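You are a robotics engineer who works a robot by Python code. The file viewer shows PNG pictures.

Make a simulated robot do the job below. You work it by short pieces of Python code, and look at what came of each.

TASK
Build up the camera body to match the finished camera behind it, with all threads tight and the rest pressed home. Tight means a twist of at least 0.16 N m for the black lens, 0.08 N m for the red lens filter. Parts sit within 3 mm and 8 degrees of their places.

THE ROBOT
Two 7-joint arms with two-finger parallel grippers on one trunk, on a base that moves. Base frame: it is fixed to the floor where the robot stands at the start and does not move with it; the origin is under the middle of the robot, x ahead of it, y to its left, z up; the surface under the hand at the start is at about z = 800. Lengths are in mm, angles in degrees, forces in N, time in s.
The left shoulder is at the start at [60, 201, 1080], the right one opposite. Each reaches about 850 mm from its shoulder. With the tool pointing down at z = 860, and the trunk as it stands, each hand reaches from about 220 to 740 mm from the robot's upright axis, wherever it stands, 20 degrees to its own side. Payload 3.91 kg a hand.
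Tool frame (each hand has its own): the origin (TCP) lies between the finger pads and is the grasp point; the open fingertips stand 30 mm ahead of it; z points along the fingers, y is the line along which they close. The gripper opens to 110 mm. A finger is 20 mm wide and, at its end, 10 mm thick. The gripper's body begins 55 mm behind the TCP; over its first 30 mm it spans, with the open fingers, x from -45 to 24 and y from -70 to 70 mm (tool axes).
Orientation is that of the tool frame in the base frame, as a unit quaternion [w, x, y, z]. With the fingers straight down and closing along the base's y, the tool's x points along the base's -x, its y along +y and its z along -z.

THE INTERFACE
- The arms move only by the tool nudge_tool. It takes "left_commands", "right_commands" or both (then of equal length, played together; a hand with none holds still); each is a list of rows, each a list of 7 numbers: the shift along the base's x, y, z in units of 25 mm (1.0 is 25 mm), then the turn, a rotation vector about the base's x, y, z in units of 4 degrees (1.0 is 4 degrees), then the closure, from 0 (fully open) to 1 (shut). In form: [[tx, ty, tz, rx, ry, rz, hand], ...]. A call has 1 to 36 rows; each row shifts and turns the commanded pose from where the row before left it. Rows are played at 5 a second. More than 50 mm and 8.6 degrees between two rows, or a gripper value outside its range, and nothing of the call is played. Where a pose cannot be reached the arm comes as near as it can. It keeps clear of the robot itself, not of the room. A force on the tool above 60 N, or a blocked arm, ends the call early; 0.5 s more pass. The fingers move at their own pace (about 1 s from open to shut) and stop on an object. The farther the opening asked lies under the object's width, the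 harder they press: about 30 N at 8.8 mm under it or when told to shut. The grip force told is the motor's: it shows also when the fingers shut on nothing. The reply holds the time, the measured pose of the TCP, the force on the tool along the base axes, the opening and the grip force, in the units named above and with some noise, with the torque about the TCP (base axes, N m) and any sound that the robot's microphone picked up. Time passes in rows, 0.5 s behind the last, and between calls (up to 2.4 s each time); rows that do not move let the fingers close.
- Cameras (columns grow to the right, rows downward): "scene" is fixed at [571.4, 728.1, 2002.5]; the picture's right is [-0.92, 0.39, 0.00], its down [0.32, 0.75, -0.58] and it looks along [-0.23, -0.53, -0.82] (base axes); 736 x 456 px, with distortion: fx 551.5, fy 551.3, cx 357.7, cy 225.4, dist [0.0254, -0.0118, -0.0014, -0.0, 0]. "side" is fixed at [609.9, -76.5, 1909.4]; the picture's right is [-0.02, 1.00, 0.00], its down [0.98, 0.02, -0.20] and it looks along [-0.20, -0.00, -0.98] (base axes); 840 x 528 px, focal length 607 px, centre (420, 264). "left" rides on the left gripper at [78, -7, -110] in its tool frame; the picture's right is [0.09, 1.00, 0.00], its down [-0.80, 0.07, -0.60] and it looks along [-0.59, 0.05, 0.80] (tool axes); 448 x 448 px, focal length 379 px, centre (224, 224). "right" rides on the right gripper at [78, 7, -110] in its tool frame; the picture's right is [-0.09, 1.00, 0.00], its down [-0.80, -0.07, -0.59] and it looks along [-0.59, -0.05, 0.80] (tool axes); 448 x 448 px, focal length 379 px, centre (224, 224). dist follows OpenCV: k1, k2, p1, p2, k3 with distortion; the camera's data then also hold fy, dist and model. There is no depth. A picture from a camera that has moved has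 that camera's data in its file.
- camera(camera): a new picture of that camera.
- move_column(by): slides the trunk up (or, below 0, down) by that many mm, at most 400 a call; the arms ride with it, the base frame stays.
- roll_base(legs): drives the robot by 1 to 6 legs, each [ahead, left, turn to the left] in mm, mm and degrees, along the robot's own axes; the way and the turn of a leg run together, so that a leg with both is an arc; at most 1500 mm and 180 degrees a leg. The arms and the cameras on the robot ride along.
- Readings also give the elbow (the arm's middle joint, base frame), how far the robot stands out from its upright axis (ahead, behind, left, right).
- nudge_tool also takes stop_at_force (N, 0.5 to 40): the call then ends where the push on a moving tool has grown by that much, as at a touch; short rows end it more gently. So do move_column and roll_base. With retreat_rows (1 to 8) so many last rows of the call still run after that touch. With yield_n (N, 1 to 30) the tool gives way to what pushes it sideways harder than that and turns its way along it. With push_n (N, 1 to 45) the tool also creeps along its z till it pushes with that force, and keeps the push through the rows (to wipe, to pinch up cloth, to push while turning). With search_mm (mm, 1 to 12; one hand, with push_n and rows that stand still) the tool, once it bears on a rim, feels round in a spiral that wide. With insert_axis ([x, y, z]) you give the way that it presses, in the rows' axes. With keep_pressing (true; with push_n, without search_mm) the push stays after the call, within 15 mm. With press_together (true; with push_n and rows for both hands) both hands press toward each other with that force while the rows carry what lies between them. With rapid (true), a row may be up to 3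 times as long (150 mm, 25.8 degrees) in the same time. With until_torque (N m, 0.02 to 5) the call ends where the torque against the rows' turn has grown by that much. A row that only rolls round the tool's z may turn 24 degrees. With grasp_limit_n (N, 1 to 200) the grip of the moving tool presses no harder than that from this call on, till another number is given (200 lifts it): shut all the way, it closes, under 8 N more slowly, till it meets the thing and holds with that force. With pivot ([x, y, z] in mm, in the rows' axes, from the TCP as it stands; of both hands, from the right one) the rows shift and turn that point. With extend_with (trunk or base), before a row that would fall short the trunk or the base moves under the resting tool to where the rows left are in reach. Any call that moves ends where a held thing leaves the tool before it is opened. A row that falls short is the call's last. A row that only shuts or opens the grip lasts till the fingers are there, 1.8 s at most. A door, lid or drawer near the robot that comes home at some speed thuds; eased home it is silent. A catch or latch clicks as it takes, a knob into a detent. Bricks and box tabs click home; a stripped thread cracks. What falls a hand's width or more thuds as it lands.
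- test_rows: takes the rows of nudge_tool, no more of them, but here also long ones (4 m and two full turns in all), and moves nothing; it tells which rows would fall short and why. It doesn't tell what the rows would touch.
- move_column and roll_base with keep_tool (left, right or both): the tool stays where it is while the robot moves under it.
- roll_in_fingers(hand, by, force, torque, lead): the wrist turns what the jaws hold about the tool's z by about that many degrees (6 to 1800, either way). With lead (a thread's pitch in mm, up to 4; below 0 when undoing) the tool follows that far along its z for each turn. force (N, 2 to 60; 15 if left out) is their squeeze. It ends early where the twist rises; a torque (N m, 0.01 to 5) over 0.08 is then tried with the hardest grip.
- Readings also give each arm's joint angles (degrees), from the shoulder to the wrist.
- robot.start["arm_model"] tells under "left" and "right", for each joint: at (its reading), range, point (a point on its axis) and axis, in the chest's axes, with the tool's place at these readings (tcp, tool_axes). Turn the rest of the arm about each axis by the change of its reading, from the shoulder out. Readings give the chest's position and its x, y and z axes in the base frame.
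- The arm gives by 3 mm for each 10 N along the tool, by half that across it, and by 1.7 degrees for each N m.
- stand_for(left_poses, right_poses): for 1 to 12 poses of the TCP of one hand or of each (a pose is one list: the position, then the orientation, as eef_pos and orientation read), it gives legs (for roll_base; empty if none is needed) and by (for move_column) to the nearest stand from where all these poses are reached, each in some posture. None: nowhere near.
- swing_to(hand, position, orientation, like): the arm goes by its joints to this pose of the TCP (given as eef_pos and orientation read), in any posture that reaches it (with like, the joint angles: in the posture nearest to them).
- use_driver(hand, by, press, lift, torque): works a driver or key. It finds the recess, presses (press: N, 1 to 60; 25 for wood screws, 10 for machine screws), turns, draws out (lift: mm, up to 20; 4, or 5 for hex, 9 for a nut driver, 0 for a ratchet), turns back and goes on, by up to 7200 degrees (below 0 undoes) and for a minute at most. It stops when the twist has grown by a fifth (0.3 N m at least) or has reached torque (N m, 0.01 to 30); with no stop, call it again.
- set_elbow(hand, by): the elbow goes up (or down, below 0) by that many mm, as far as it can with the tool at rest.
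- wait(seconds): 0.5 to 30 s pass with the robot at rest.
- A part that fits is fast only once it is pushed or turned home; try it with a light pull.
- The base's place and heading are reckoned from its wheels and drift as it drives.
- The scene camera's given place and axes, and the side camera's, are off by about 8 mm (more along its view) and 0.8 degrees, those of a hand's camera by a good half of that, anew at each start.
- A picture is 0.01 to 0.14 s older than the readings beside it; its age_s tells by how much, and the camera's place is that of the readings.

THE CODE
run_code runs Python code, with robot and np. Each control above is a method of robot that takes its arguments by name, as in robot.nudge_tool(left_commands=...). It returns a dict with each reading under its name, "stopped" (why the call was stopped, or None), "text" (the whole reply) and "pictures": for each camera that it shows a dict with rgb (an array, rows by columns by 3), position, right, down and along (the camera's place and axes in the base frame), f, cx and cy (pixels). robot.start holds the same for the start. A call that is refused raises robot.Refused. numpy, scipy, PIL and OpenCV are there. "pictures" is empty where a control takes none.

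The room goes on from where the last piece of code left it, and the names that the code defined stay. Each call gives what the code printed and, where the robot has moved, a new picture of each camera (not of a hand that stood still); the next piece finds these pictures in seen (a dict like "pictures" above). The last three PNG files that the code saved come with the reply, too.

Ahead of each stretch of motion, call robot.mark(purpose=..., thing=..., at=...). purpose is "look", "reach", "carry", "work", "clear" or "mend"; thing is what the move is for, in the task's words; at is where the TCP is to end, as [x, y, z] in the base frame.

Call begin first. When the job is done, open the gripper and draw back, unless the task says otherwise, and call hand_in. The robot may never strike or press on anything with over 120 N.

Request:
begin()

```text
The code runs in /workdir/runs/start0.
t: 0.0
left_eef_pos: [433.1, 216.7, 1048.0]
left_orientation: [-0.001, 0.0, 1.0, 0.001]
left_ft_force: [0.5, -0.6, -0.6]
left_ft_torque: [-0.02, 0.03, 0.02]
left_gripper_width: 110.0
left_grasp_force: 0.1
left_joint angles: [-10.0, 17.6, -3.7, 102.1, -21.0, 64.3, 16.3]
left_elbow: [161.3, 294.2, 1388.0]
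right_eef_pos: [400.2, -193.0, 1099.7]
right_orientation: [0.0, 0.0, 1.0, 0.0]
right_ft_force: [-0.4, 0.6, 0.4]
right_ft_torque: [-0.01, -0.02, -0.01]
right_gripper_width: 110.0
right_grasp_force: 0.0
right_joint angles: [-6.2, 11.0, 9.1, 102.4, -22.0, 73.4, 22.8]
right_elbow: [122.4, -307.5, 1394.5]
trunk travel left (down, up): [-524.0, 66.0]
robot x, y, heading: [-0.4, -0.3, 0.1]
stands out: [480.0, 287.0, 361.0, 379.0]
chest position: [2.6, -1.6, 1080.4]
chest axes: [[1.0, 0.0, -0.0015], [0.0, 1.0, 0.0], [0.0015, 0.0, 1.0]]
at 0 s; pictures: scene, right, left, side
```

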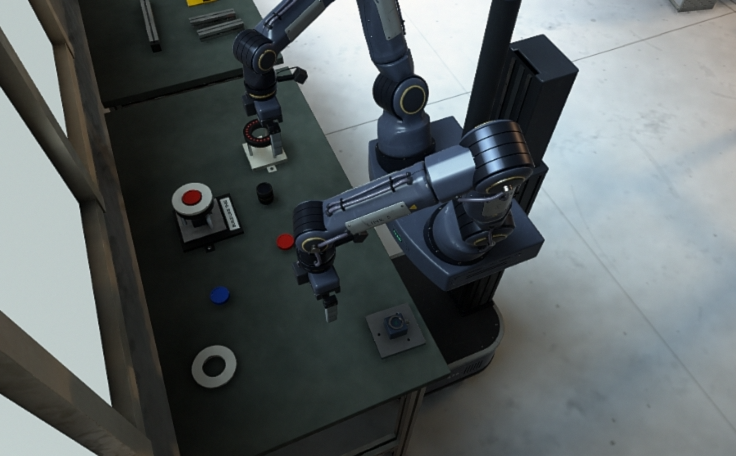

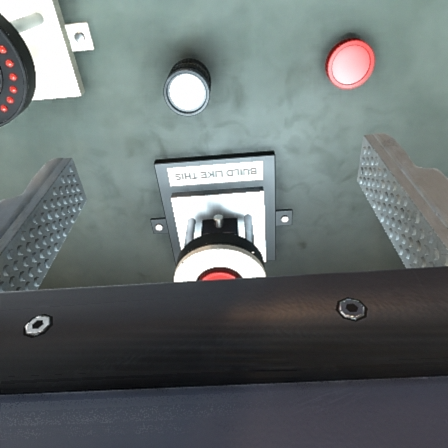

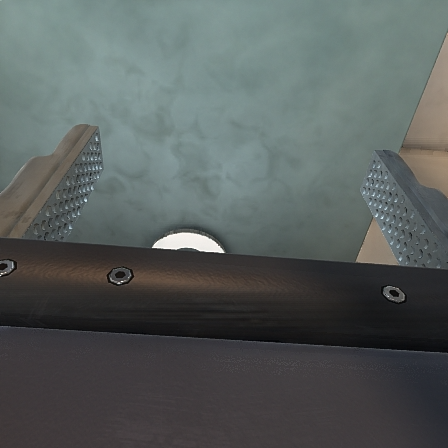

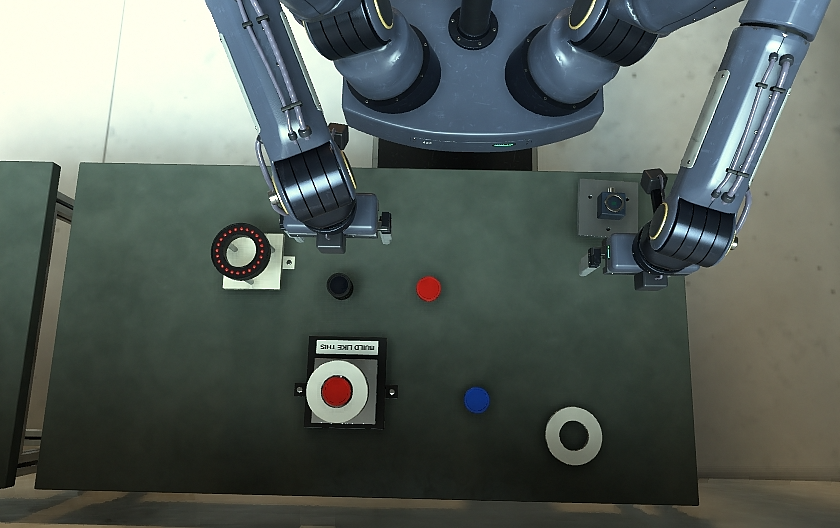

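```python
import cv2, json
from PIL import Image
print({k:(v if k not in('pictures','text') else '...') for k,v in robot.start.items()})
P0=robot.start['pictures']
for k,p in P0.items():
    print(k,{a:b for a,b in p.items() if a!='rgb'})
def crop(p,x0,y0,x1,y1,s,name=None,gamma=1.0):
    im=p['rgb'] if isinstance(p,dict) else p
    c=im[y0:y1,x0:x1].astype(np.float32)
    c=cv2.resize(c,None,fx=s,fy=s,interpolation=cv2.INTER_CUBIC)
    c=(np.clip(c/255,0,1)**gamma*255).astype(np.uint8)
    if name: Image.fromarray(c).save(name)
    return c
crop(P0['scene'],150,100,320,270,6,'a.png',0.6)
crop(P0['scene'],350,285,440,375,10,'b.png',0.6)
crop(P0['right'],100,30,320,300,4,'c.png',0.7)
```

```text
{'stopped': None, 'text': '...', 't': 0.0, 'left_eef_pos': [433.1, 216.7, 1048.0], 'left_orientation': [-0.001, 0.0, 1.0, 0.001], 'left_ft_force': [0.5, -0.6, -0.6], 'left_ft_torque': [-0.02, 0.03, 0.02], 'left_gripper_width': 110.0, 'left_grasp_force': 0.1, 'left_joint angles': [-10.0, 17.6, -3.7, 102.1, -21.0, 64.3, 16.3], 'left_elbow': [161.3, 294.2, 1388.0], 'right_eef_pos': [400.2, -193.0, 1099.7], 'right_orientation': [0.0, 0.0, 1.0, 0.0], 'right_ft_force': [-0.4, 0.6, 0.4], 'right_ft_torque': [-0.01, -0.02, -0.01], 'right_gripper_width': 110.0, 'right_grasp_force': 0.0, 'right_joint angles': [-6.2, 11.0, 9.1, 102.4, -22.0, 73.4, 22.8], 'right_elbow': [122.4, -307.5, 1394.5], 'trunk travel left (down, up)': [-524.0, 66.0], 'robot x, y, heading': [-0.4, -0.3, 0.1], 'stands out': [480.0, 287.0, 361.0, 379.0], 'chest position': [2.6, -1.6, 1080.4], 'chest axes': [[1.0, 0.0, -0.0015], [0.0, 1.0, 0.0], [0.0015, 0.0, 1.0]], 'pictures': '...', 'arm_model': {'left': {'at': [-10.02, 17.56, -3.7, 102.11, -20.97, 64.26, 16.3], 'range': [[-129.0, 129.0], [-84.0, 118.0], [-147.0, 147.0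], [2.0, 152.0], [-164.0, 164.0], [-115.0, 115.0], [-172.0, 172.0]], 'point': [[58.6, 146.2, -150.9], [58.3, 201.4, 0.3], [88.3, 229.5, 93.0], [158.3, 295.2, 309.3], [244.7, 270.0, 266.1], [428.3, 216.3, 174.3], [428.4, 216.3, 104.3]], 'axis': [[-0.0015, 0.3429, 0.9394], [0.1745, 0.9251, -0.3374], [-0.2957, -0.2776, -0.9141], [0.1136, 0.9398, -0.3222], [-0.8654, 0.2529, 0.4326], [0.2807, 0.9598, 0.0006], [-0.0021, 0.0, 1.0]], 'slides': [False, False, False, False, False, False, False], 'tcp': [428.7, 216.3, -30.7], 'tool_axes': [[-1.0, 0.0, -0.0021], [0.0, 1.0, 0.0], [0.0021, 0.0, -1.0]]}, 'right': {'at': [-6.23, 11.0, 9.07, 102.4, -22.01, 73.42, 22.83], 'range': [[-129.0, 129.0], [-84.0, 118.0], [-147.0, 147.0], [2.0, 152.0], [-164.0, 164.0], [-115.0, 115.0], [-172.0, 172.0]], 'point': [[58.6, -146.2, -150.9], [58.3, -201.4, 0.3], [77.4, -233.6, 94.6], [121.9, -308.6, 314.5], [210.2, -271.5, 286.2], [397.8, -192.7, 226.1], [398.0, -192.7, 156.1]], 'axis': [[0.0015, 0.3429, -0.9394], [-0.1091, 0.9338, 0.3407], [0.1882, -0.3172, 0.9295], [-0.2615, 0.8961, 0.3587], [0.8842, 0.3715, -0.2833], [-0.3876, 0.9218, -0.0008], [0.0023, 0.0001, -1.0]], 'slides': [False, False, False, False, False, False, False], 'tcp': [398.3, -192.7, 21.1], 'tool_axes': [[-1.0, 0.0005, -0.0023], [0.0005, 1.0, 0.0001], [0.0023, 0.0001, -1.0]]}}}
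scene {'position': array([ 571.4,  728.1, 2002.5]), 'right': array([-0.9205,  0.3907,  0.    ]), 'down': array([ 0.3193,  0.7525, -0.576 ]), 'along': array([-0.225 , -0.5302, -0.8175]), 'f': 551.5, 'cx': 357.7, 'cy': 225.4, 'fy': 551.3, 'dist': array([ 0.0254, -0.0118, -0.0014, -0.    ,  0.    ]), 'model': 'radial', 'age_s': 0.029}
right {'position': array([ 325. , -187. , 1208.2]), 'right': array([ 0.0893,  0.996 , -0.0023]), 'down': array([ 0.8005, -0.0704,  0.5952]), 'along': array([ 0.5926, -0.055 , -0.8036]), 'f': 378.7, 'cx': 224.0, 'cy': 224.0, 'age_s': 0.017}
left {'position': array([ 352.6,  208.9, 1157.2]), 'right': array([-8.750e-02,  9.961e-01, -4.000e-04]), 'down': array([0.8015, 0.0706, 0.5939]), 'along': array([ 0.5916,  0.0517, -0.8046]), 'f': 378.7, 'cx': 224.0, 'cy': 224.0, 'age_s': 0.029}
side {'position': array([ 609.9,  -76.5, 1909.4]), 'right': array([-0.0209,  0.9998,  0.    ]), 'down': array([ 0.9794,  0.0205, -0.201 ]), 'along': array([-0.2009, -0.0042, -0.9796]), 'f': 606.9, 'cx': 420.0, 'cy': 264.0, 'age_s': 0.025}
at 0 s; pictures: a.png, b.png, c.png
```

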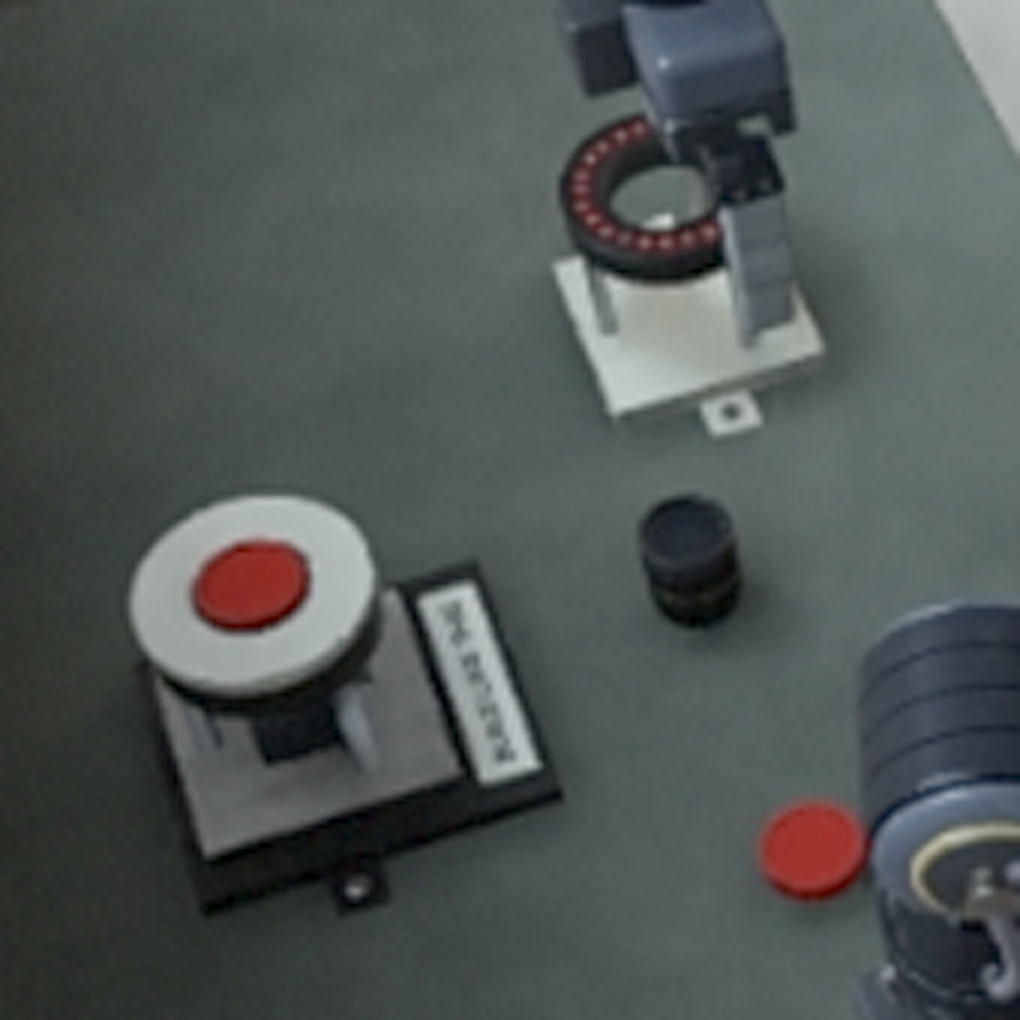

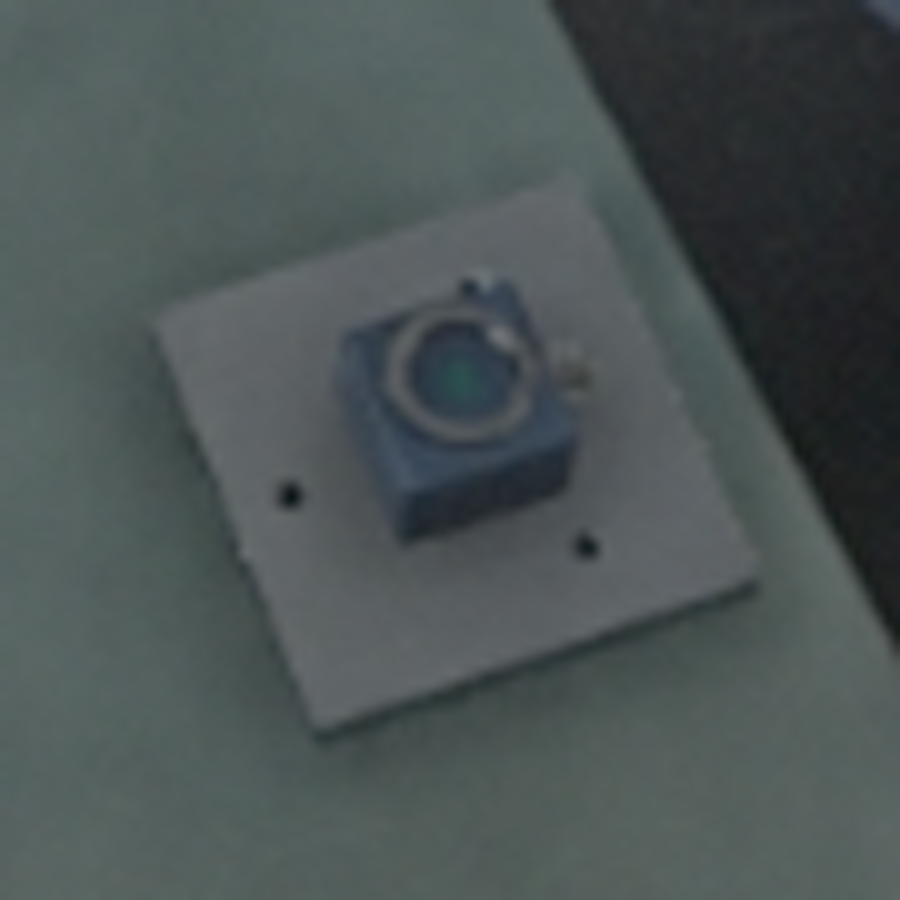

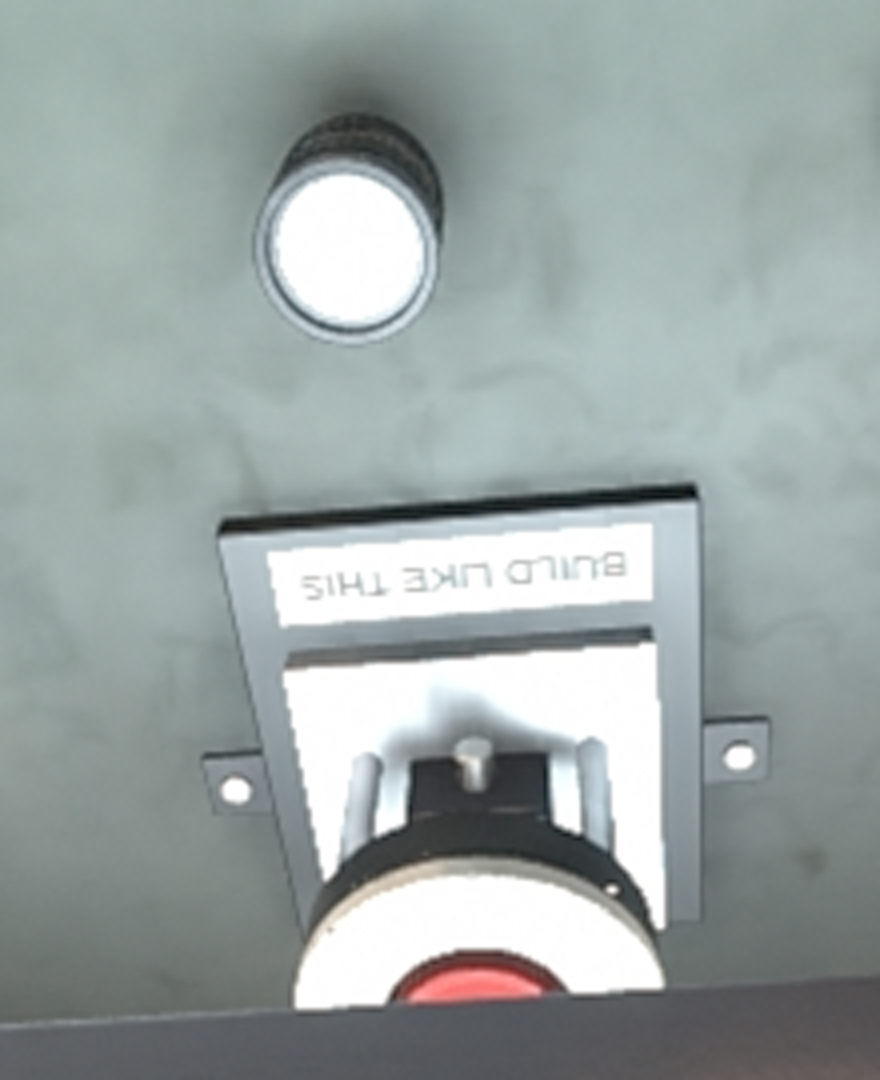

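```python
def avgcam(name,n=6):
    acc=None
    for i in range(n):
        r=robot.camera(camera=name); p=r['pictures'][name]
        acc=p['rgb'].astype(np.float32) if acc is None else acc+p['rgb']
    q=dict(p); q['rgb']=acc/n
    return q
SD=avgcam('side'); SC=avgcam('scene'); R0=avgcam('right',3)
crop(SD,200,205,370,315,7,'a.png',0.7)
crop(SD,565,165,655,250,11,'b.png',0.7)
crop(SD,285,260,620,480,4,'c.png',0.7)
```

```text
at 0 s; pictures: a.png, b.png, c.png
```

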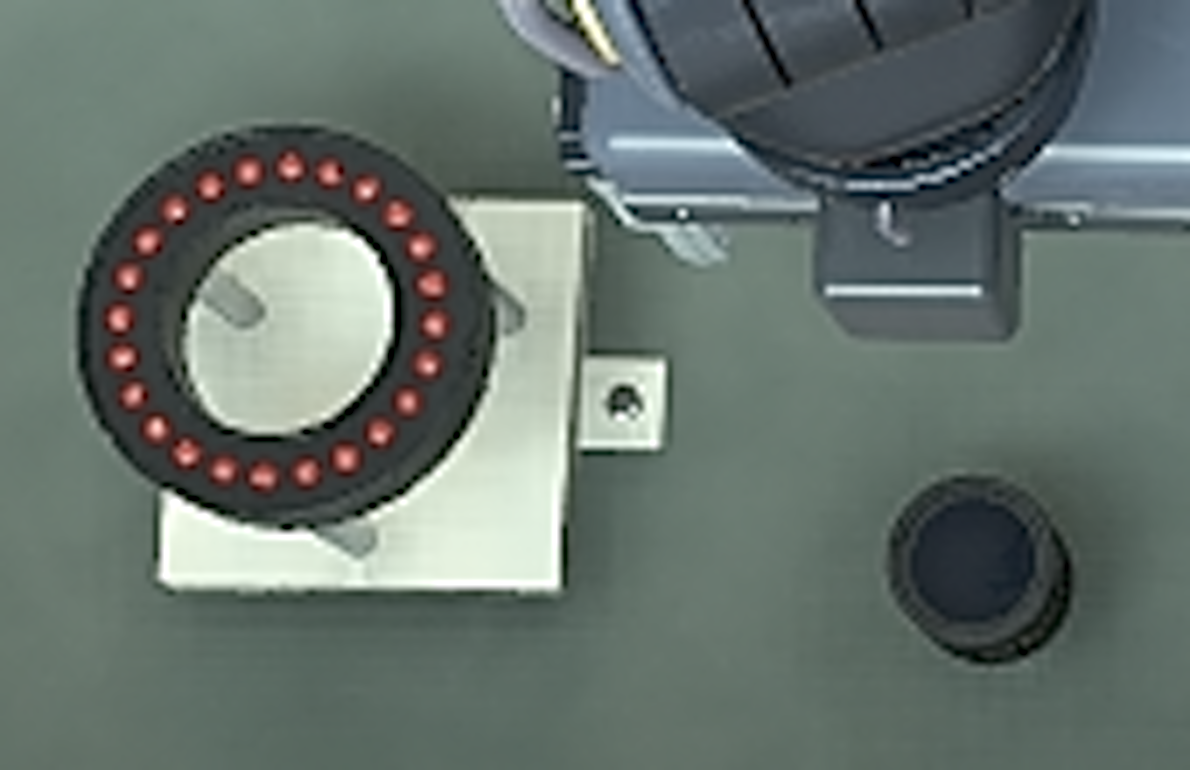

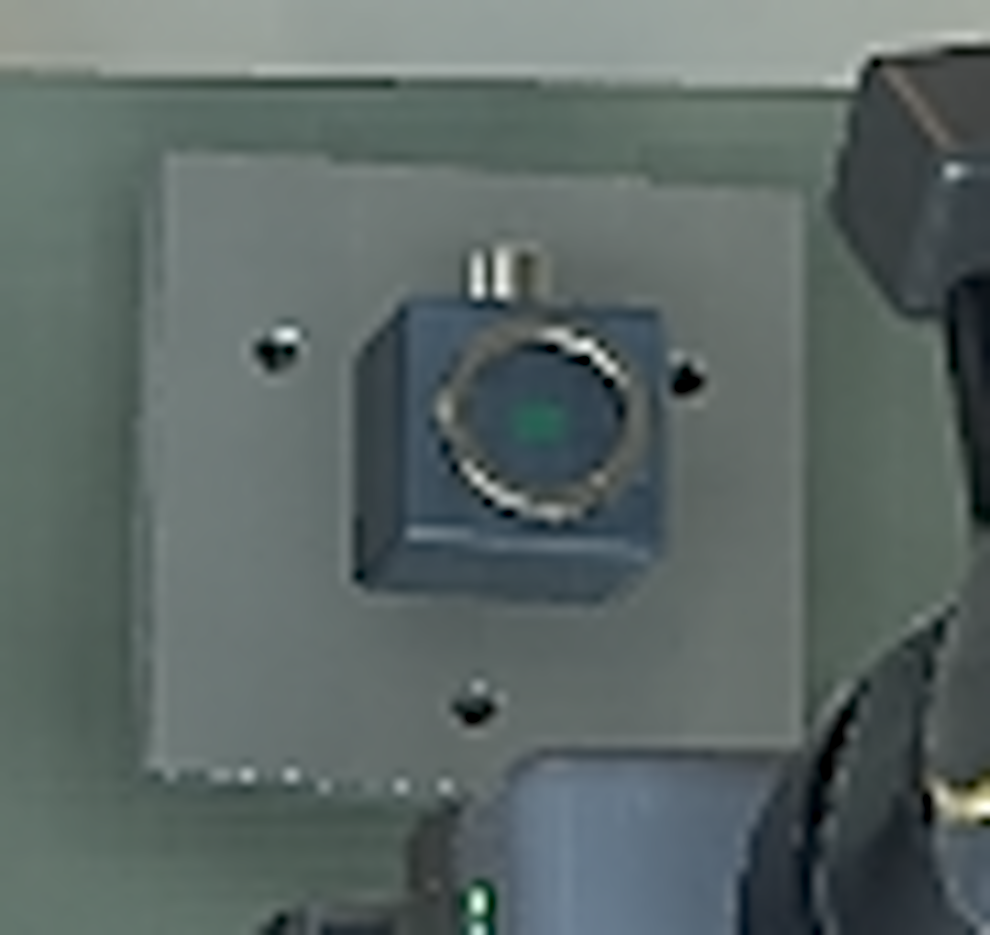

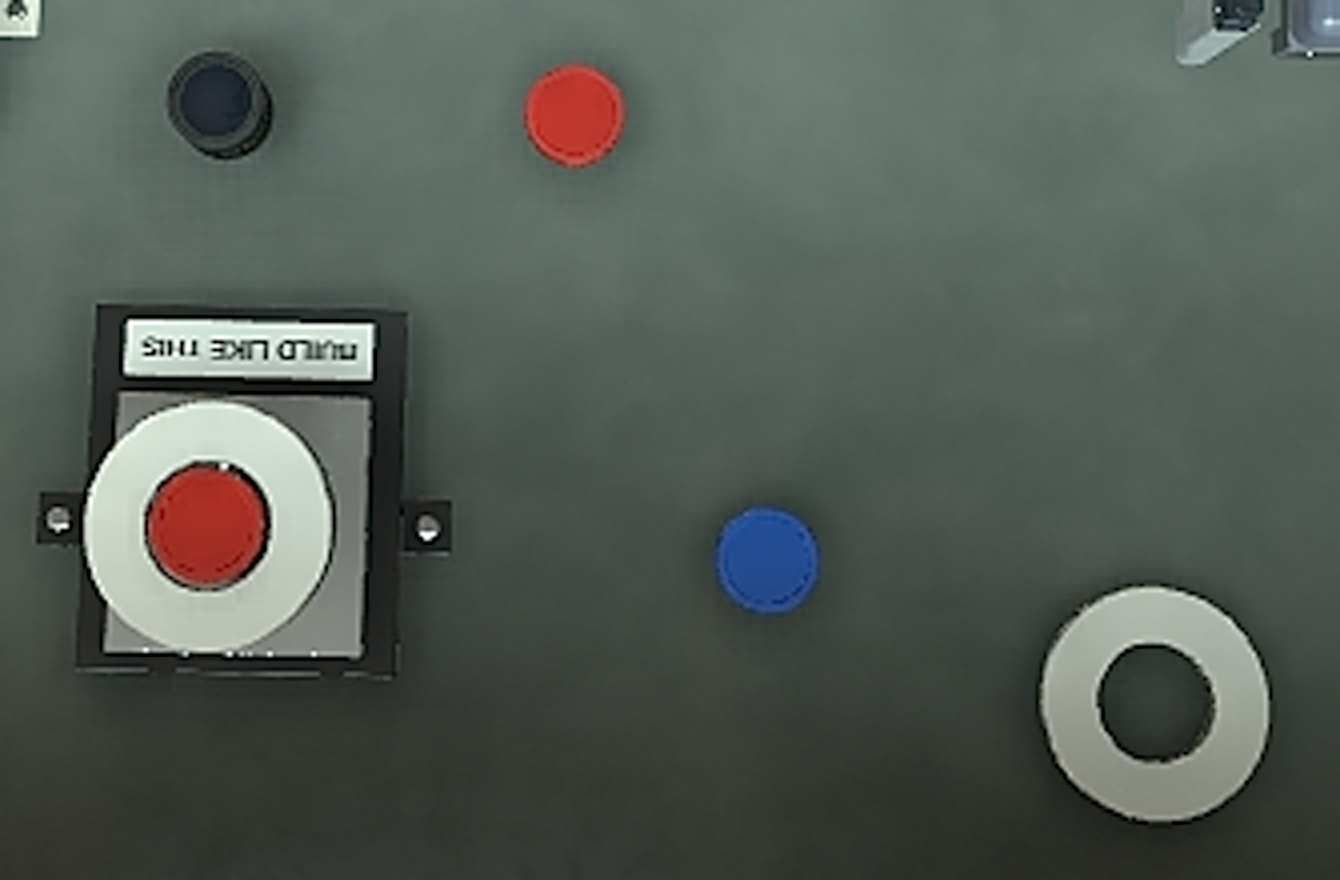

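```python
from scipy.spatial.transform import Rotation as Rot
from scipy.optimize import least_squares
def Rc(p):
    M=np.array([p['right'],p['down'],p['along']],float)
    u,s,v=np.linalg.svd(M); return u@v
def ray(p,u,v):
    K=np.array([[p['f'],0,p['cx']],[0,p.get('fy',p['f']),p['cy']],[0,0,1.]])
    if 'dist' in p:
        x,y=cv2.undistortPoints(np.array([[[u,v]]],float),K,np.array(p['dist'],float))[0,0]
    else: x,y=(u-p['cx'])/p['f'],(v-p['cy'])/p['f']
    d=Rc(p).T@np.array([x,y,1.]); return np.array(p['position'],float),d/np.linalg.norm(d)
def onz(p,u,v,z):
    o,d=ray(p,u,v); return o+d*(z-o[2])/d[2]
def proj(p,X):
    X=np.atleast_2d(np.array(X,float)); c=(X-p['position'])@Rc(p).T
    x=c[:,0]/c[:,2]; y=c[:,1]/c[:,2]
    if 'dist' in p:
        k1,k2,p1,p2,k3=p['dist']; r2=x*x+y*y; s=1+k1*r2+k2*r2*r2
        x,y=x*s+2*p1*x*y+p2*(r2+2*x*x), y*s+p1*(r2+2*y*y)+2*p2*x*y
    return np.stack([p['f']*x+p['cx'],p.get('fy',p['f'])*y+p['cy']],1)
def tri(obs):
    A=np.zeros((3,3));b=np.zeros(3)
    for p,u,v in obs:
        o,d=ray(p,u,v); M=np.eye(3)-np.outer(d,d); A+=M;b+=M@o
    X=np.linalg.solve(A,b)
    return X,[np.round(proj(p,X)[0]-[u,v],1) for p,u,v in obs]
crop(SC,160,170,260,260,11,'a.png',0.55)
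crop(SC,230,110,310,215,10,'b.png',0.55)
crop(SC,180,275,260,395,9,'c.png',0.55)
```

```text
at 0 s; pictures: a.png, b.png, c.png
```

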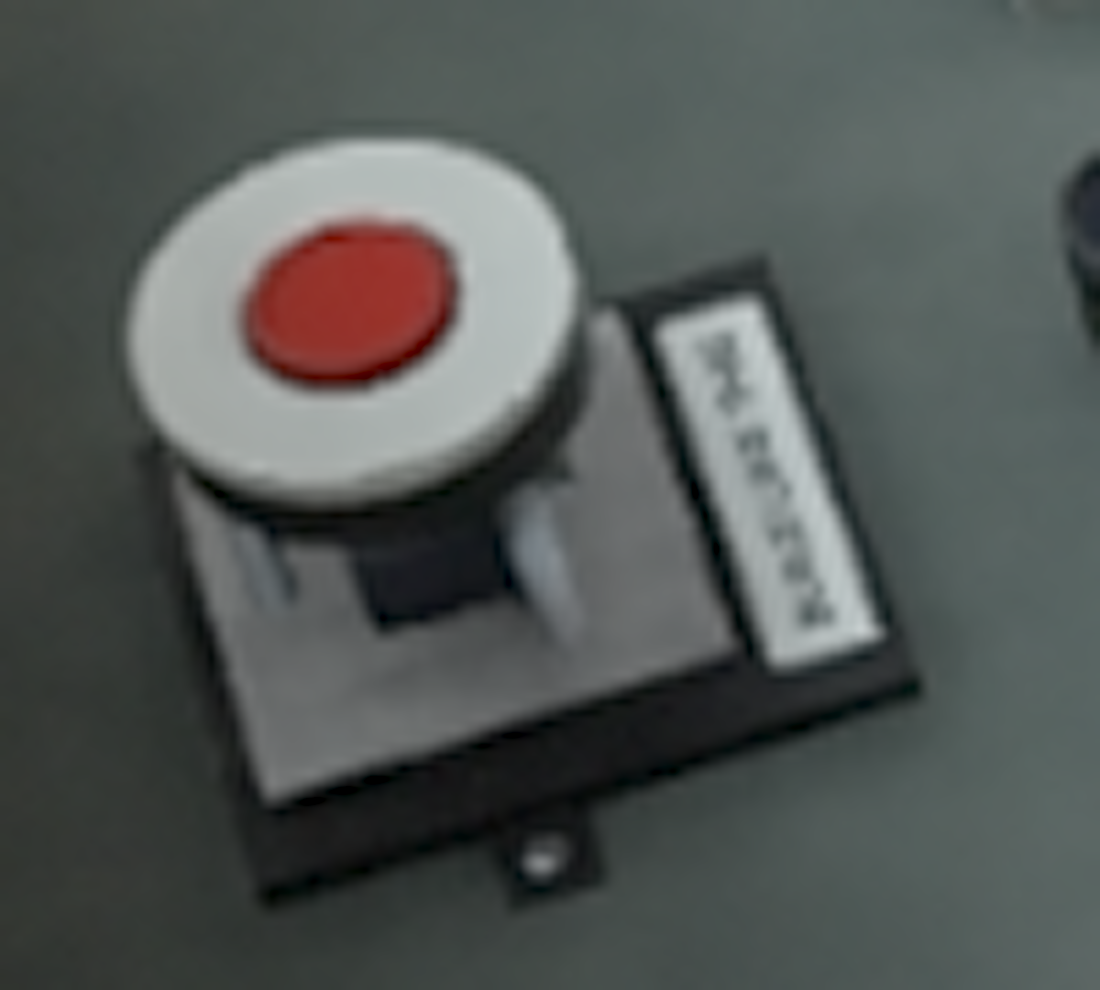

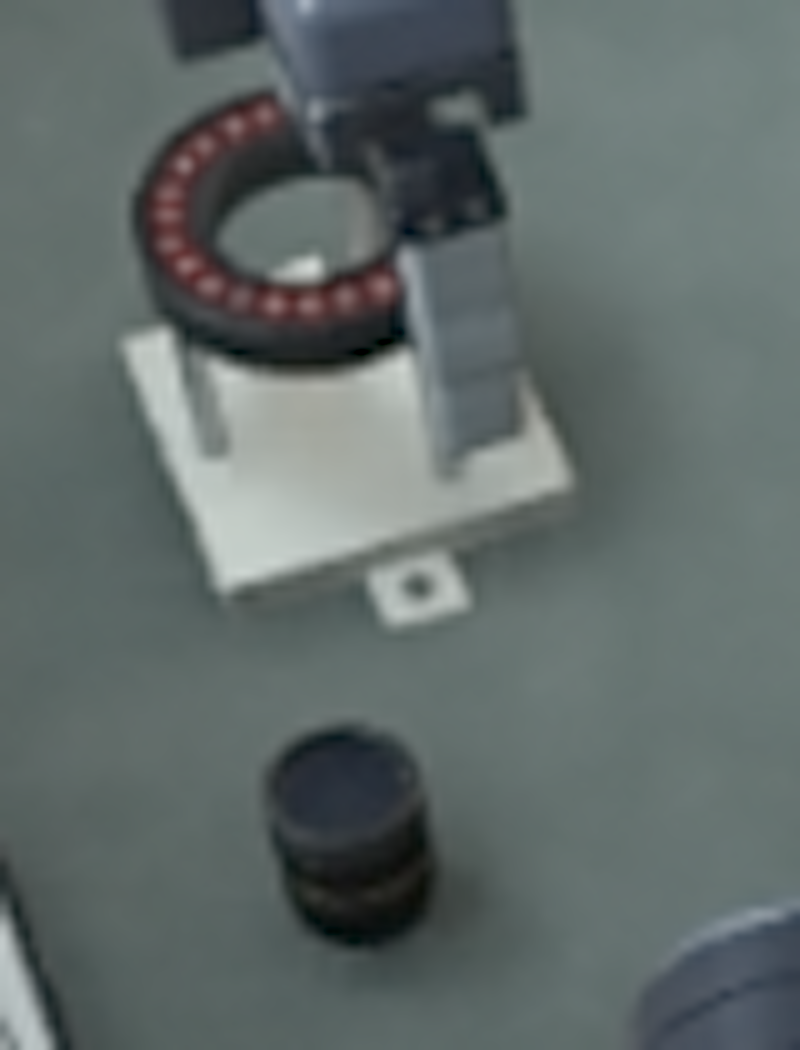

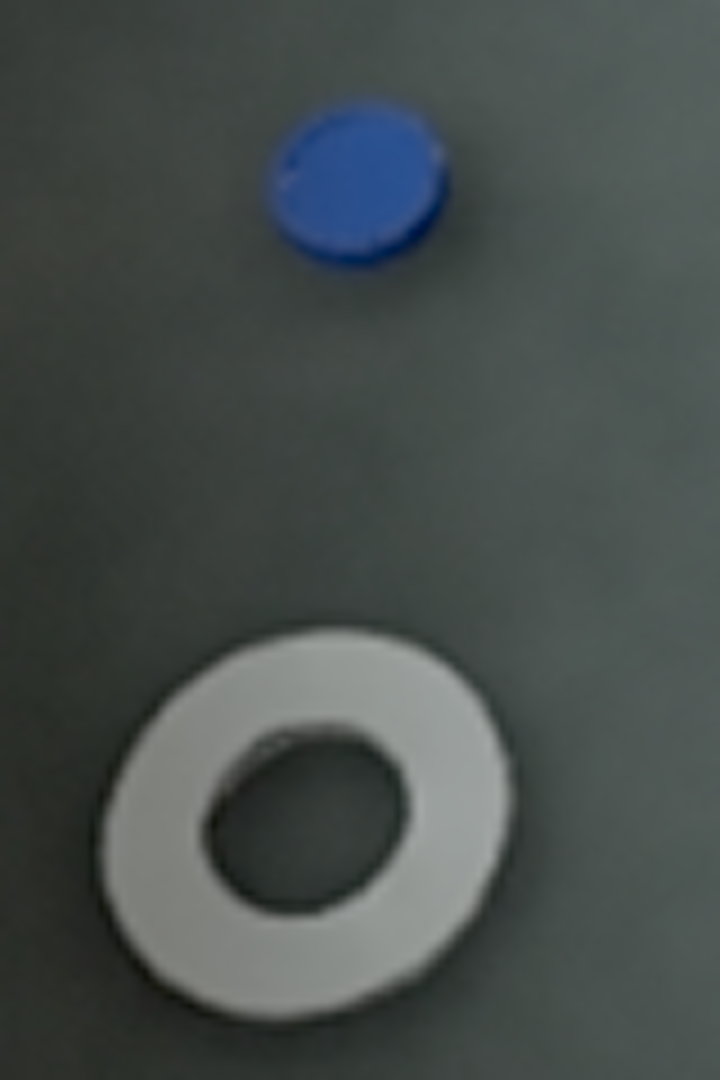

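```python
OBS={}
def add(cam,x0,y0,s,d):
    for k,(X,Y) in d.items(): OBS.setdefault(k,{})[cam]=(x0+X/s,y0+Y/s)
add('scene',160,170,11,dict(mred=(349,297),lab_fr=(657,328),lab_nr=(755,294),lab_nl=(886,638),lab_fl=(772,671),tabL=(545,853),mp_fl=(270,804),mp_nl=(739,652),mp_nr=(612,306),mdif=(353,311)))
add('scene',230,110,10,dict(st_fr=(122,342),st_fl=(222,594),st_nl=(575,482),sttab=(419,586),lens=(345,786),legF=(217,452)))
add('scene',180,275,9,dict(blue=(357,176),dif=(306,819)))
add('scene',350,285,10,dict(p_fr=(154,322),p_nr=(572,176),p_nl=(760,578),hF=(290,494),hL=(585,546),mount=(462,369)))
add('scene',150,100,6,dict(red=(811,846)))
add('side',200,205,7,dict(st_fr=(160,587),st_fl=(561,590),st_nl=(584,203),sttab=(624,402),lens=(972,558),legF=(362,541)))
add('side',565,165,11,dict(p_nr=(164,152),p_nl=(805,188),p_fr=(152,768),hL=(686,378),hF=(475,706),mount=(543,419)))
add('side',285,260,4,dict(red=(574,114),blue=(768,559),dif=(1156,703),mred=(206,526),mdif=(208,526),lab_nr=(127,320),lab_nl=(376,324),lab_fl=(373,381),lab_fr=(124,376),tabR=(59,518),tabL=(428,526),mp_nr=(120,392),mp_nl=(371,398),mp_fl=(362,657)))
add('R0',100,30,4,dict(lens=(347,249),lab_nr=(267,552),lab_nl=(652,523),lab_fl=(652,598),lab_fr=(281,627),tabR=(236,789),tabL=(740,756),mp_nr=(285,670),mp_nl=(657,641)))
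add('R0',0,0,1,dict(red=(351.3,64.5),sttab=(79.5,37.5)))
CAM={'scene':SC,'side':SD,'R0':R0}
def pert(p,e):
    q=dict(p); M=Rot.from_rotvec(np.radians(e[3:])).as_matrix()@Rc(p)
    q['position']=np.array(p['position'])+Rc(p).T@e[:3]; q['right'],q['down'],q['along']=M; return q
names=list(OBS)
X0=np.array([tri([(CAM[c],*uv) for c,uv in OBS[k].items()])[0] for k in names])
cn=list(CAM)
def res(x):
    r=[];cs={}
    for i,c in enumerate(cn):
        e=x[6*i:6*i+6]; cs[c]=pert(CAM[c],e)
        s=np.array([5,5,8,.5,.5,.5])*(1 if c in('scene','side') else .55)
        r+=list(e/s)
    X=x[6*len(cn):].reshape(-1,3)
    for k,Xk in zip(names,X):
        for c,uv in OBS[k].items(): r+=list((proj(cs[c],Xk)[0]-uv)/0.35)
    return np.array(r)
s=least_squares(res,np.r_[np.zeros(18),X0.ravel()])
print(np.round(s.x[:18].reshape(3,6),2),s.cost)
for k,a,b in zip(names,X0,s.x[18:].reshape(-1,3)): print(k,np.round(a,1),np.round(b,1))
C1={c:pert(CAM[c],s.x[6*i:6*i+6]) for i,c in enumerate(cn)}
crop(R0,0,0,110,140,8,'a.png',0.8)
crop(R0,150,40,225,125,12,'b.png',0.5)
crop(R0,315,25,390,100,12,'c.png',0.8)
```

```text
[[-1.4  -1.45 -3.94 -0.23 -0.18  0.22]
 [-1.89 -3.17  2.03  0.16  0.33 -0.21]
 [ 0.9   0.09  2.04 -0.03 -0.    0.12]] 13.229308436286667
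mred [ 618.2 -208.6  926.7] [ 616.2 -217.2  923.9]
lab_fr [ 554.7 -268.8  812.9] [ 552.6 -271.8  817.2]
lab_nr [ 529.5 -268.7  813.5] [ 527.5 -271.7  817.4]
lab_nl [ 529.5 -156.5  811.9] [ 527.6 -160.5  816.8]
lab_fl [ 555.6 -157.4  811.4] [ 553.2 -161.2  815.5]
tabL [ 618.7 -130.5  808. ] [ 616.  -134.5  811.5]
mp_fl [ 673.1 -151.7  832.1] [ 671.3 -161.   826.7]
mp_nl [ 562.8 -157.   823.6] [ 560.6 -160.9  827.5]
mp_nr [ 562.6 -267.9  826.1] [ 560.3 -270.8  829.6]
mdif [ 618.4 -208.5  922. ] [ 616.3 -217.1  919.1]
st_fr [ 441.5 -438.3  819.6] [ 438.4 -447.3  818.8]
st_fl [ 441.5 -334.   819.5] [ 437.9 -343.   817.9]
st_nl [ 337.1 -334.8  820.1] [ 333.8 -343.3  819.4]
sttab [ 386.8 -329.1  804.5] [ 385.8 -331.5  810.1]
lens [ 434.4 -228.6  848.7] [ 432.8 -231.3  854. ]
legF [ 428.2 -387.1  818.5] [ 425.1 -396.   817.4]
blue [629.   23.2 827.1] [627.   14.7 820.4]
dif [686.1 190.6 825.3] [684.8 183.  816.2]
p_fr [329.2 211.1 821.8] [325.1 203.8 814.6]
p_nr [222.2 215.9 824.5] [217.4 208.7 817.7]
p_nl [227.3 324.4 825.7] [222.2 317.9 817.3]
hF [318.4 264.5 825.7] [314.2 257.6 817.8]
hL [261.2 302.4 826.3] [256.5 295.7 818.1]
mount [278.7 266.3 861.6] [274.5 259.5 854.4]
red [432.9 -68.6 814.1] [430.9 -72.9 818.7]
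tabR [ 615.5 -294.5  811.2] [ 615.2 -298.3  811.8]
at 0 s; pictures: a.png, b.png, c.png
```

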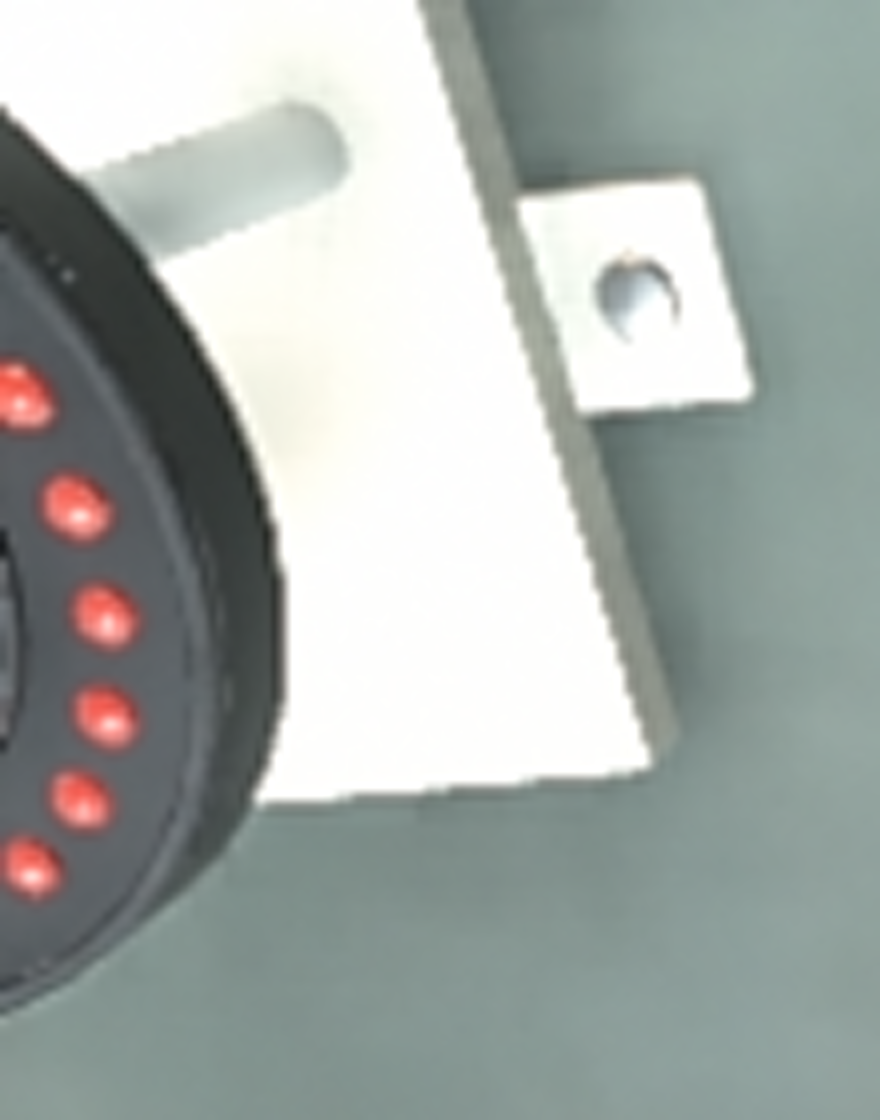

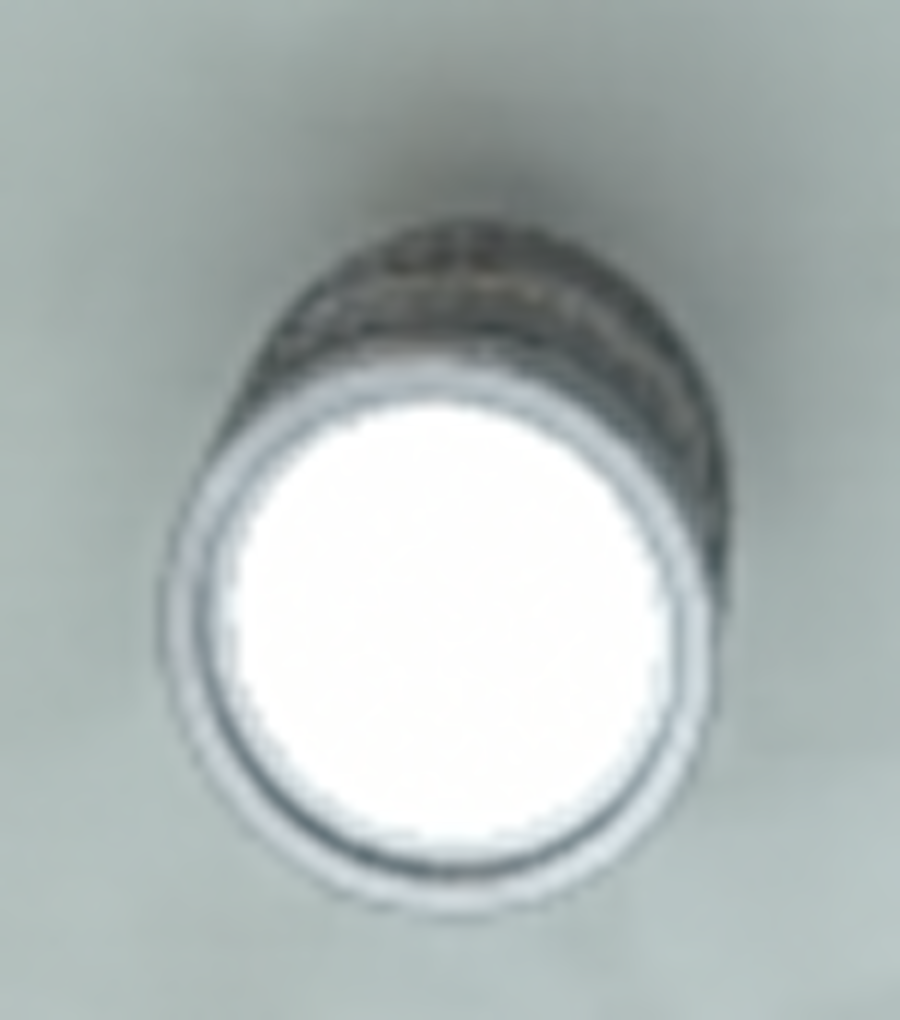

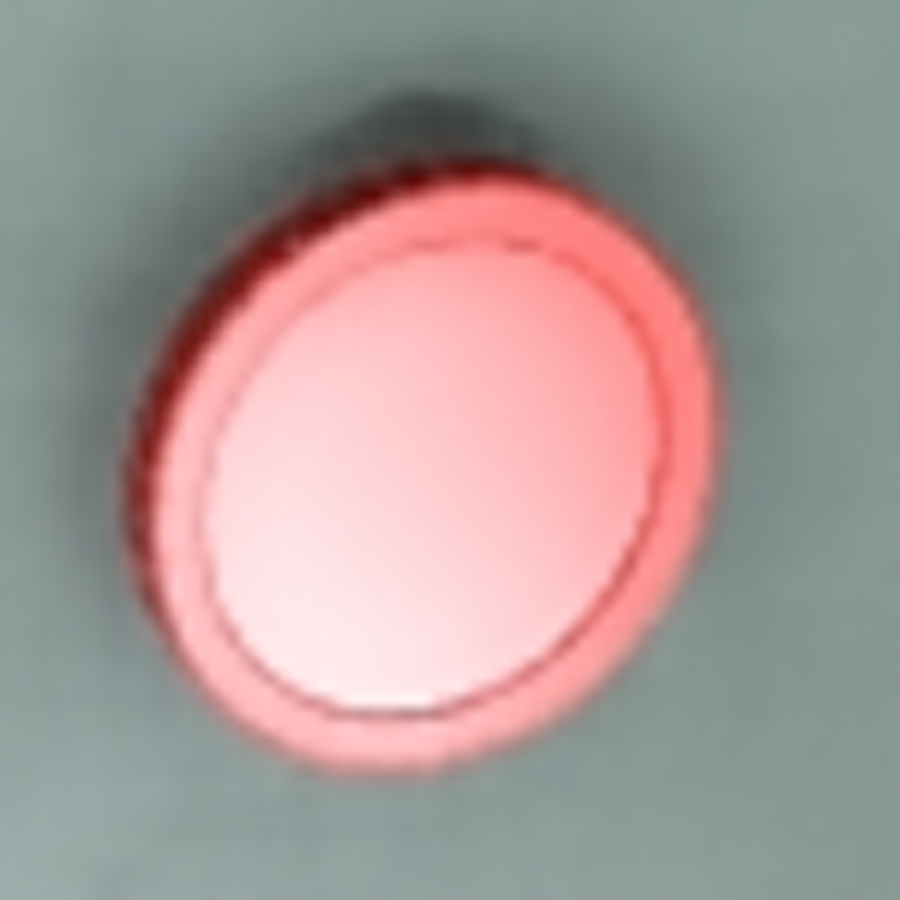

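```python
sd=C1['side']
def sz(a,b,z): return np.linalg.norm(onz(sd,*a,z)-onz(sd,*b,z))
print('dif dia',sz((285+1041/4,260+703/4),(285+1271/4,260+703/4),816),'inner',sz((285+1097/4,260+703/4),(285+1215/4,260+703/4),816))
print('model dif',sz((285+85/4,260+526/4),(285+333/4,260+526/4),919))
print('filter',sz((285+524/4,260+114/4),(285+625/4,260+114/4),819))
for z in (890,900,910): print('ring',z,onz(sd,200+276/7,205+321/7,z),sz((200+276/7,205+124/7),(200+276/7,205+518/7),z))
print('legs',[onz(sd,200+a/7,205+b/7,818).round(1) for a,b in ((362,541),(248,313),(510,319))])
print('holes',[onz(sd,565+a/11,165+b/11,817).round(1) for a,b in ((277,350),(686,378),(475,706))])
print('table edge',onz(sd,600,172,807),onz(sd,686,280,807),'chest corner',onz(sd,604,115,930))
print('left cam housing',onz(sd,654,169,1180),'body',onz(sd,607,253,1150),onz(sd,652,290,1130))
def Q2R(q): return Rot.from_quat([q[1],q[2],q[3],q[0]])
def R2Q(r): q=r.as_quat(); return [q[3],q[0],q[1],q[2]]
DOWN=Q2R([0,0,1,0])
def yawR(y): return Rot.from_euler('z',y,degrees=True)*DOWN
def yawof(r): m=(r*DOWN.inv()).as_matrix(); return np.degrees(np.arctan2(m[1,0],m[0,0]))
S=dict(robot.start)
def pos(h): return np.array(S[h+'_eef_pos'],float)
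def ori(h): return Q2R(S[h+'_orientation'])
def clo(w): return float(np.clip(1-w/110,0,1))
def ease(n):
    t=np.linspace(0,1,n+1); s=0.5*t+0.5*(3*t*t-2*t**3); return np.diff(s)
def seg(dp,rv,g,n): return [list(np.array(dp)*w/25)+list(np.array(rv)*w/4)+[g] for w in ease(n)]
# standby pose for the left hand
az,el,D=65,20,320
v=-np.array([np.cos(np.radians(az))*np.cos(np.radians(el)),np.sin(np.radians(az))*np.cos(np.radians(el)),np.sin(np.radians(el))])
RL=Rot.from_euler('z',az-180,degrees=True)*Rot.from_euler('y',-(90-el-27),degrees=True)*DOWN
PL=np.array([273,260,865])-v*D-RL.apply([78,-7,-110])
print(PL,RL.as_matrix().round(2))
rvL=np.degrees((RL*ori('left').inv()).as_rotvec()); print(rvL)
Lrows=seg(PL-pos('left'),rvL,0,19)
Rrows=seg(np.array([433,-231,925])-pos('right'),[0,0,90],clo(70),19)
print(robot.test_rows(left_commands=Lrows,right_commands=Rrows)['text'])
z7=[0]*7
print(robot.test_rows(left_commands=seg(PL-pos('left'),rvL,0,1)+[z7]*3,right_commands=seg(np.array([433,-231,925])-pos('right'),[0,0,90],0,1)+seg([-160,491,20],[0,0,130],0,1)+seg([0,0,-50],[0,0,0],0,1)+seg([0,0,0],[0,0,-170],0,1))['text'])
```

```text
dif dia 99.53863735205533 inner 51.06764556427686
model dif 99.0559642784805
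filter 45.84687595377489
ring 890 [ 382.82127288 -400.11041694  890.        ] 99.53420667162288
ring 900 [ 385.01766544 -396.95096876  900.        ] 98.55651183003873
ring 910 [ 387.214058   -393.79152059  910.        ] 97.57881698845446
legs [array([ 425.3, -395.8,  818. ]), array([ 365. , -430.4,  818. ]), array([ 365.4, -361.2,  818. ])]
holes [array([252. , 226.9, 817. ]), array([255.9, 296.1, 817. ]), array([314.1, 257.8, 817. ])]
table edge [199.08977382 250.16029326 807.        ] [405.42763301 399.31515284 807.        ] chest corner [140.81460893 224.51677516 930.        ]
left cam housing [ 332.00606421  206.93139946 1180.        ] body [ 434.75534009  152.31755383 1150.        ] [ 478.2945692   214.40703455 1130.        ]
[350.61290503 409.87800088 947.19341077] [[ 0.31  0.91 -0.29]
 [ 0.66 -0.42 -0.62]
 [-0.68  0.   -0.73]]
[ -43.01979861  -27.25373298 -108.74457159]
every row is in reach
every row is in reach
at 0 s; pictures: scene, side
```

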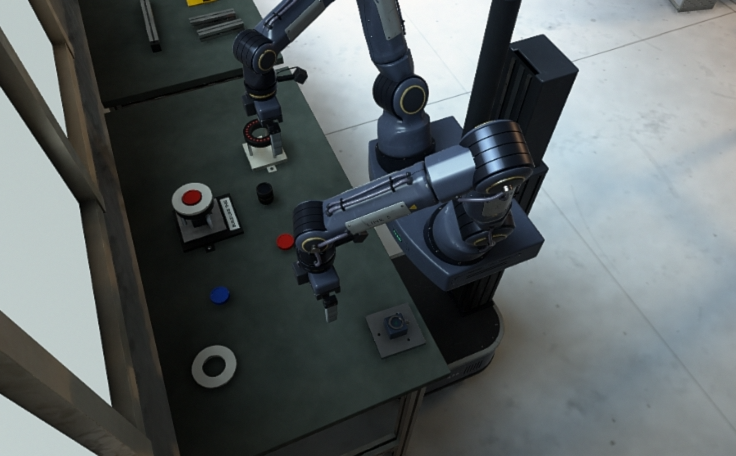

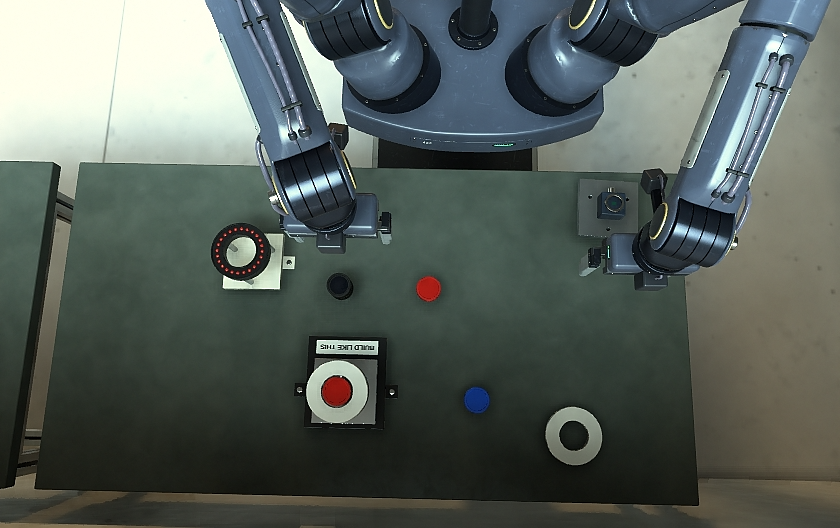

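```python
LOG=[]
def upd(r,show=True,hands=('right',)):
    S.update({k:v for k,v in r.items() if k!='pictures'}); LOG.append({k:v for k,v in r.items() if k!='pictures'})
    if show:
        known=('t','left_','right_','trunk','robot x','stands out','chest')
        print('t',r.get('t'),'stopped',r.get('stopped'),'chest',r.get('chest position'))
        for h in hands:
            z=ori(h).apply([0,0,1])
            print(' ',h,pos(h),'yaw %.1f'%yawof(ori(h)),'lean',np.degrees(z[:2]).round(2),'F',S[h+'_ft_force'],'T',S[h+'_ft_torque'],'w',S[h+'_gripper_width'],'g',S[h+'_grasp_force'],'q',S[h+'_joint angles'])
        for l in r['text'].split('\n'):
            k=l.split(':')[0]
            if k not in robot.start: print('  >',l)
    return r
PIC={}
def snap(h,name,n=3):
    acc=None;ps=[];qs=[];cp=[];ax=[]
    for i in range(n):
        r=robot.camera(camera=h); p=r['pictures'][h]
        acc=p['rgb'].astype(np.float32) if acc is None else acc+p['rgb']
        cp.append(p['position']);ax.append([p['right'],p['down'],p['along']])
    q=dict(p); q['rgb']=acc/n; q['position']=np.mean(cp,0); q['right'],q['down'],q['along']=np.mean(ax,0); q['cam']=h
    if h in('left','right'): q['tcp']=pos(h); q['R']=ori(h)
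    PIC[name]=q; return q
robot.mark(purpose='reach',thing='black lens',at=[433,-231,925])
r=upd(robot.nudge_tool(left_commands=Lrows,right_commands=Rrows),hands=('left','right'))
print(r['pictures'].keys())
print(robot.camera(camera='right')['text'])
snap('right','R1');snap('left','L1')
crop(PIC['R1'],0,0,448,448,2.5,'a.png',0.7);crop(PIC['L1'],0,0,448,448,2.5,'b.png',0.7)
```

```text
t 5.0 stopped None chest [2.2, 0.9, 1080.6]
  left [348.9 409.  947.8] yaw -114.8 lean [-16.53 -35.48] F [0.9, -0.4, 0.6] T [0.02, 0.0, 0.01] w 110.0 g 0.0 q [45.7, 34.2, 6.1, 84.2, 0.6, 87.5, -151.8]
  right [ 433.1 -230.9  925.5] yaw 89.8 lean [-0.   -0.16] F [1.3, -0.3, 0.8] T [0.0, 0.02, 0.03] w 70.0 g 0.1 q [12.7, 30.2, 14.1, 109.5, -38.2, 47.8, -62.4]
  > left joints allow a turn about the tool's z of: [70.0, -360.0]
  > right joints allow a turn about the tool's z of: [320.0, -120.0]
dict_keys([])
taken
at 5 s; pictures: scene, right, left, side, a.png, b.png
```

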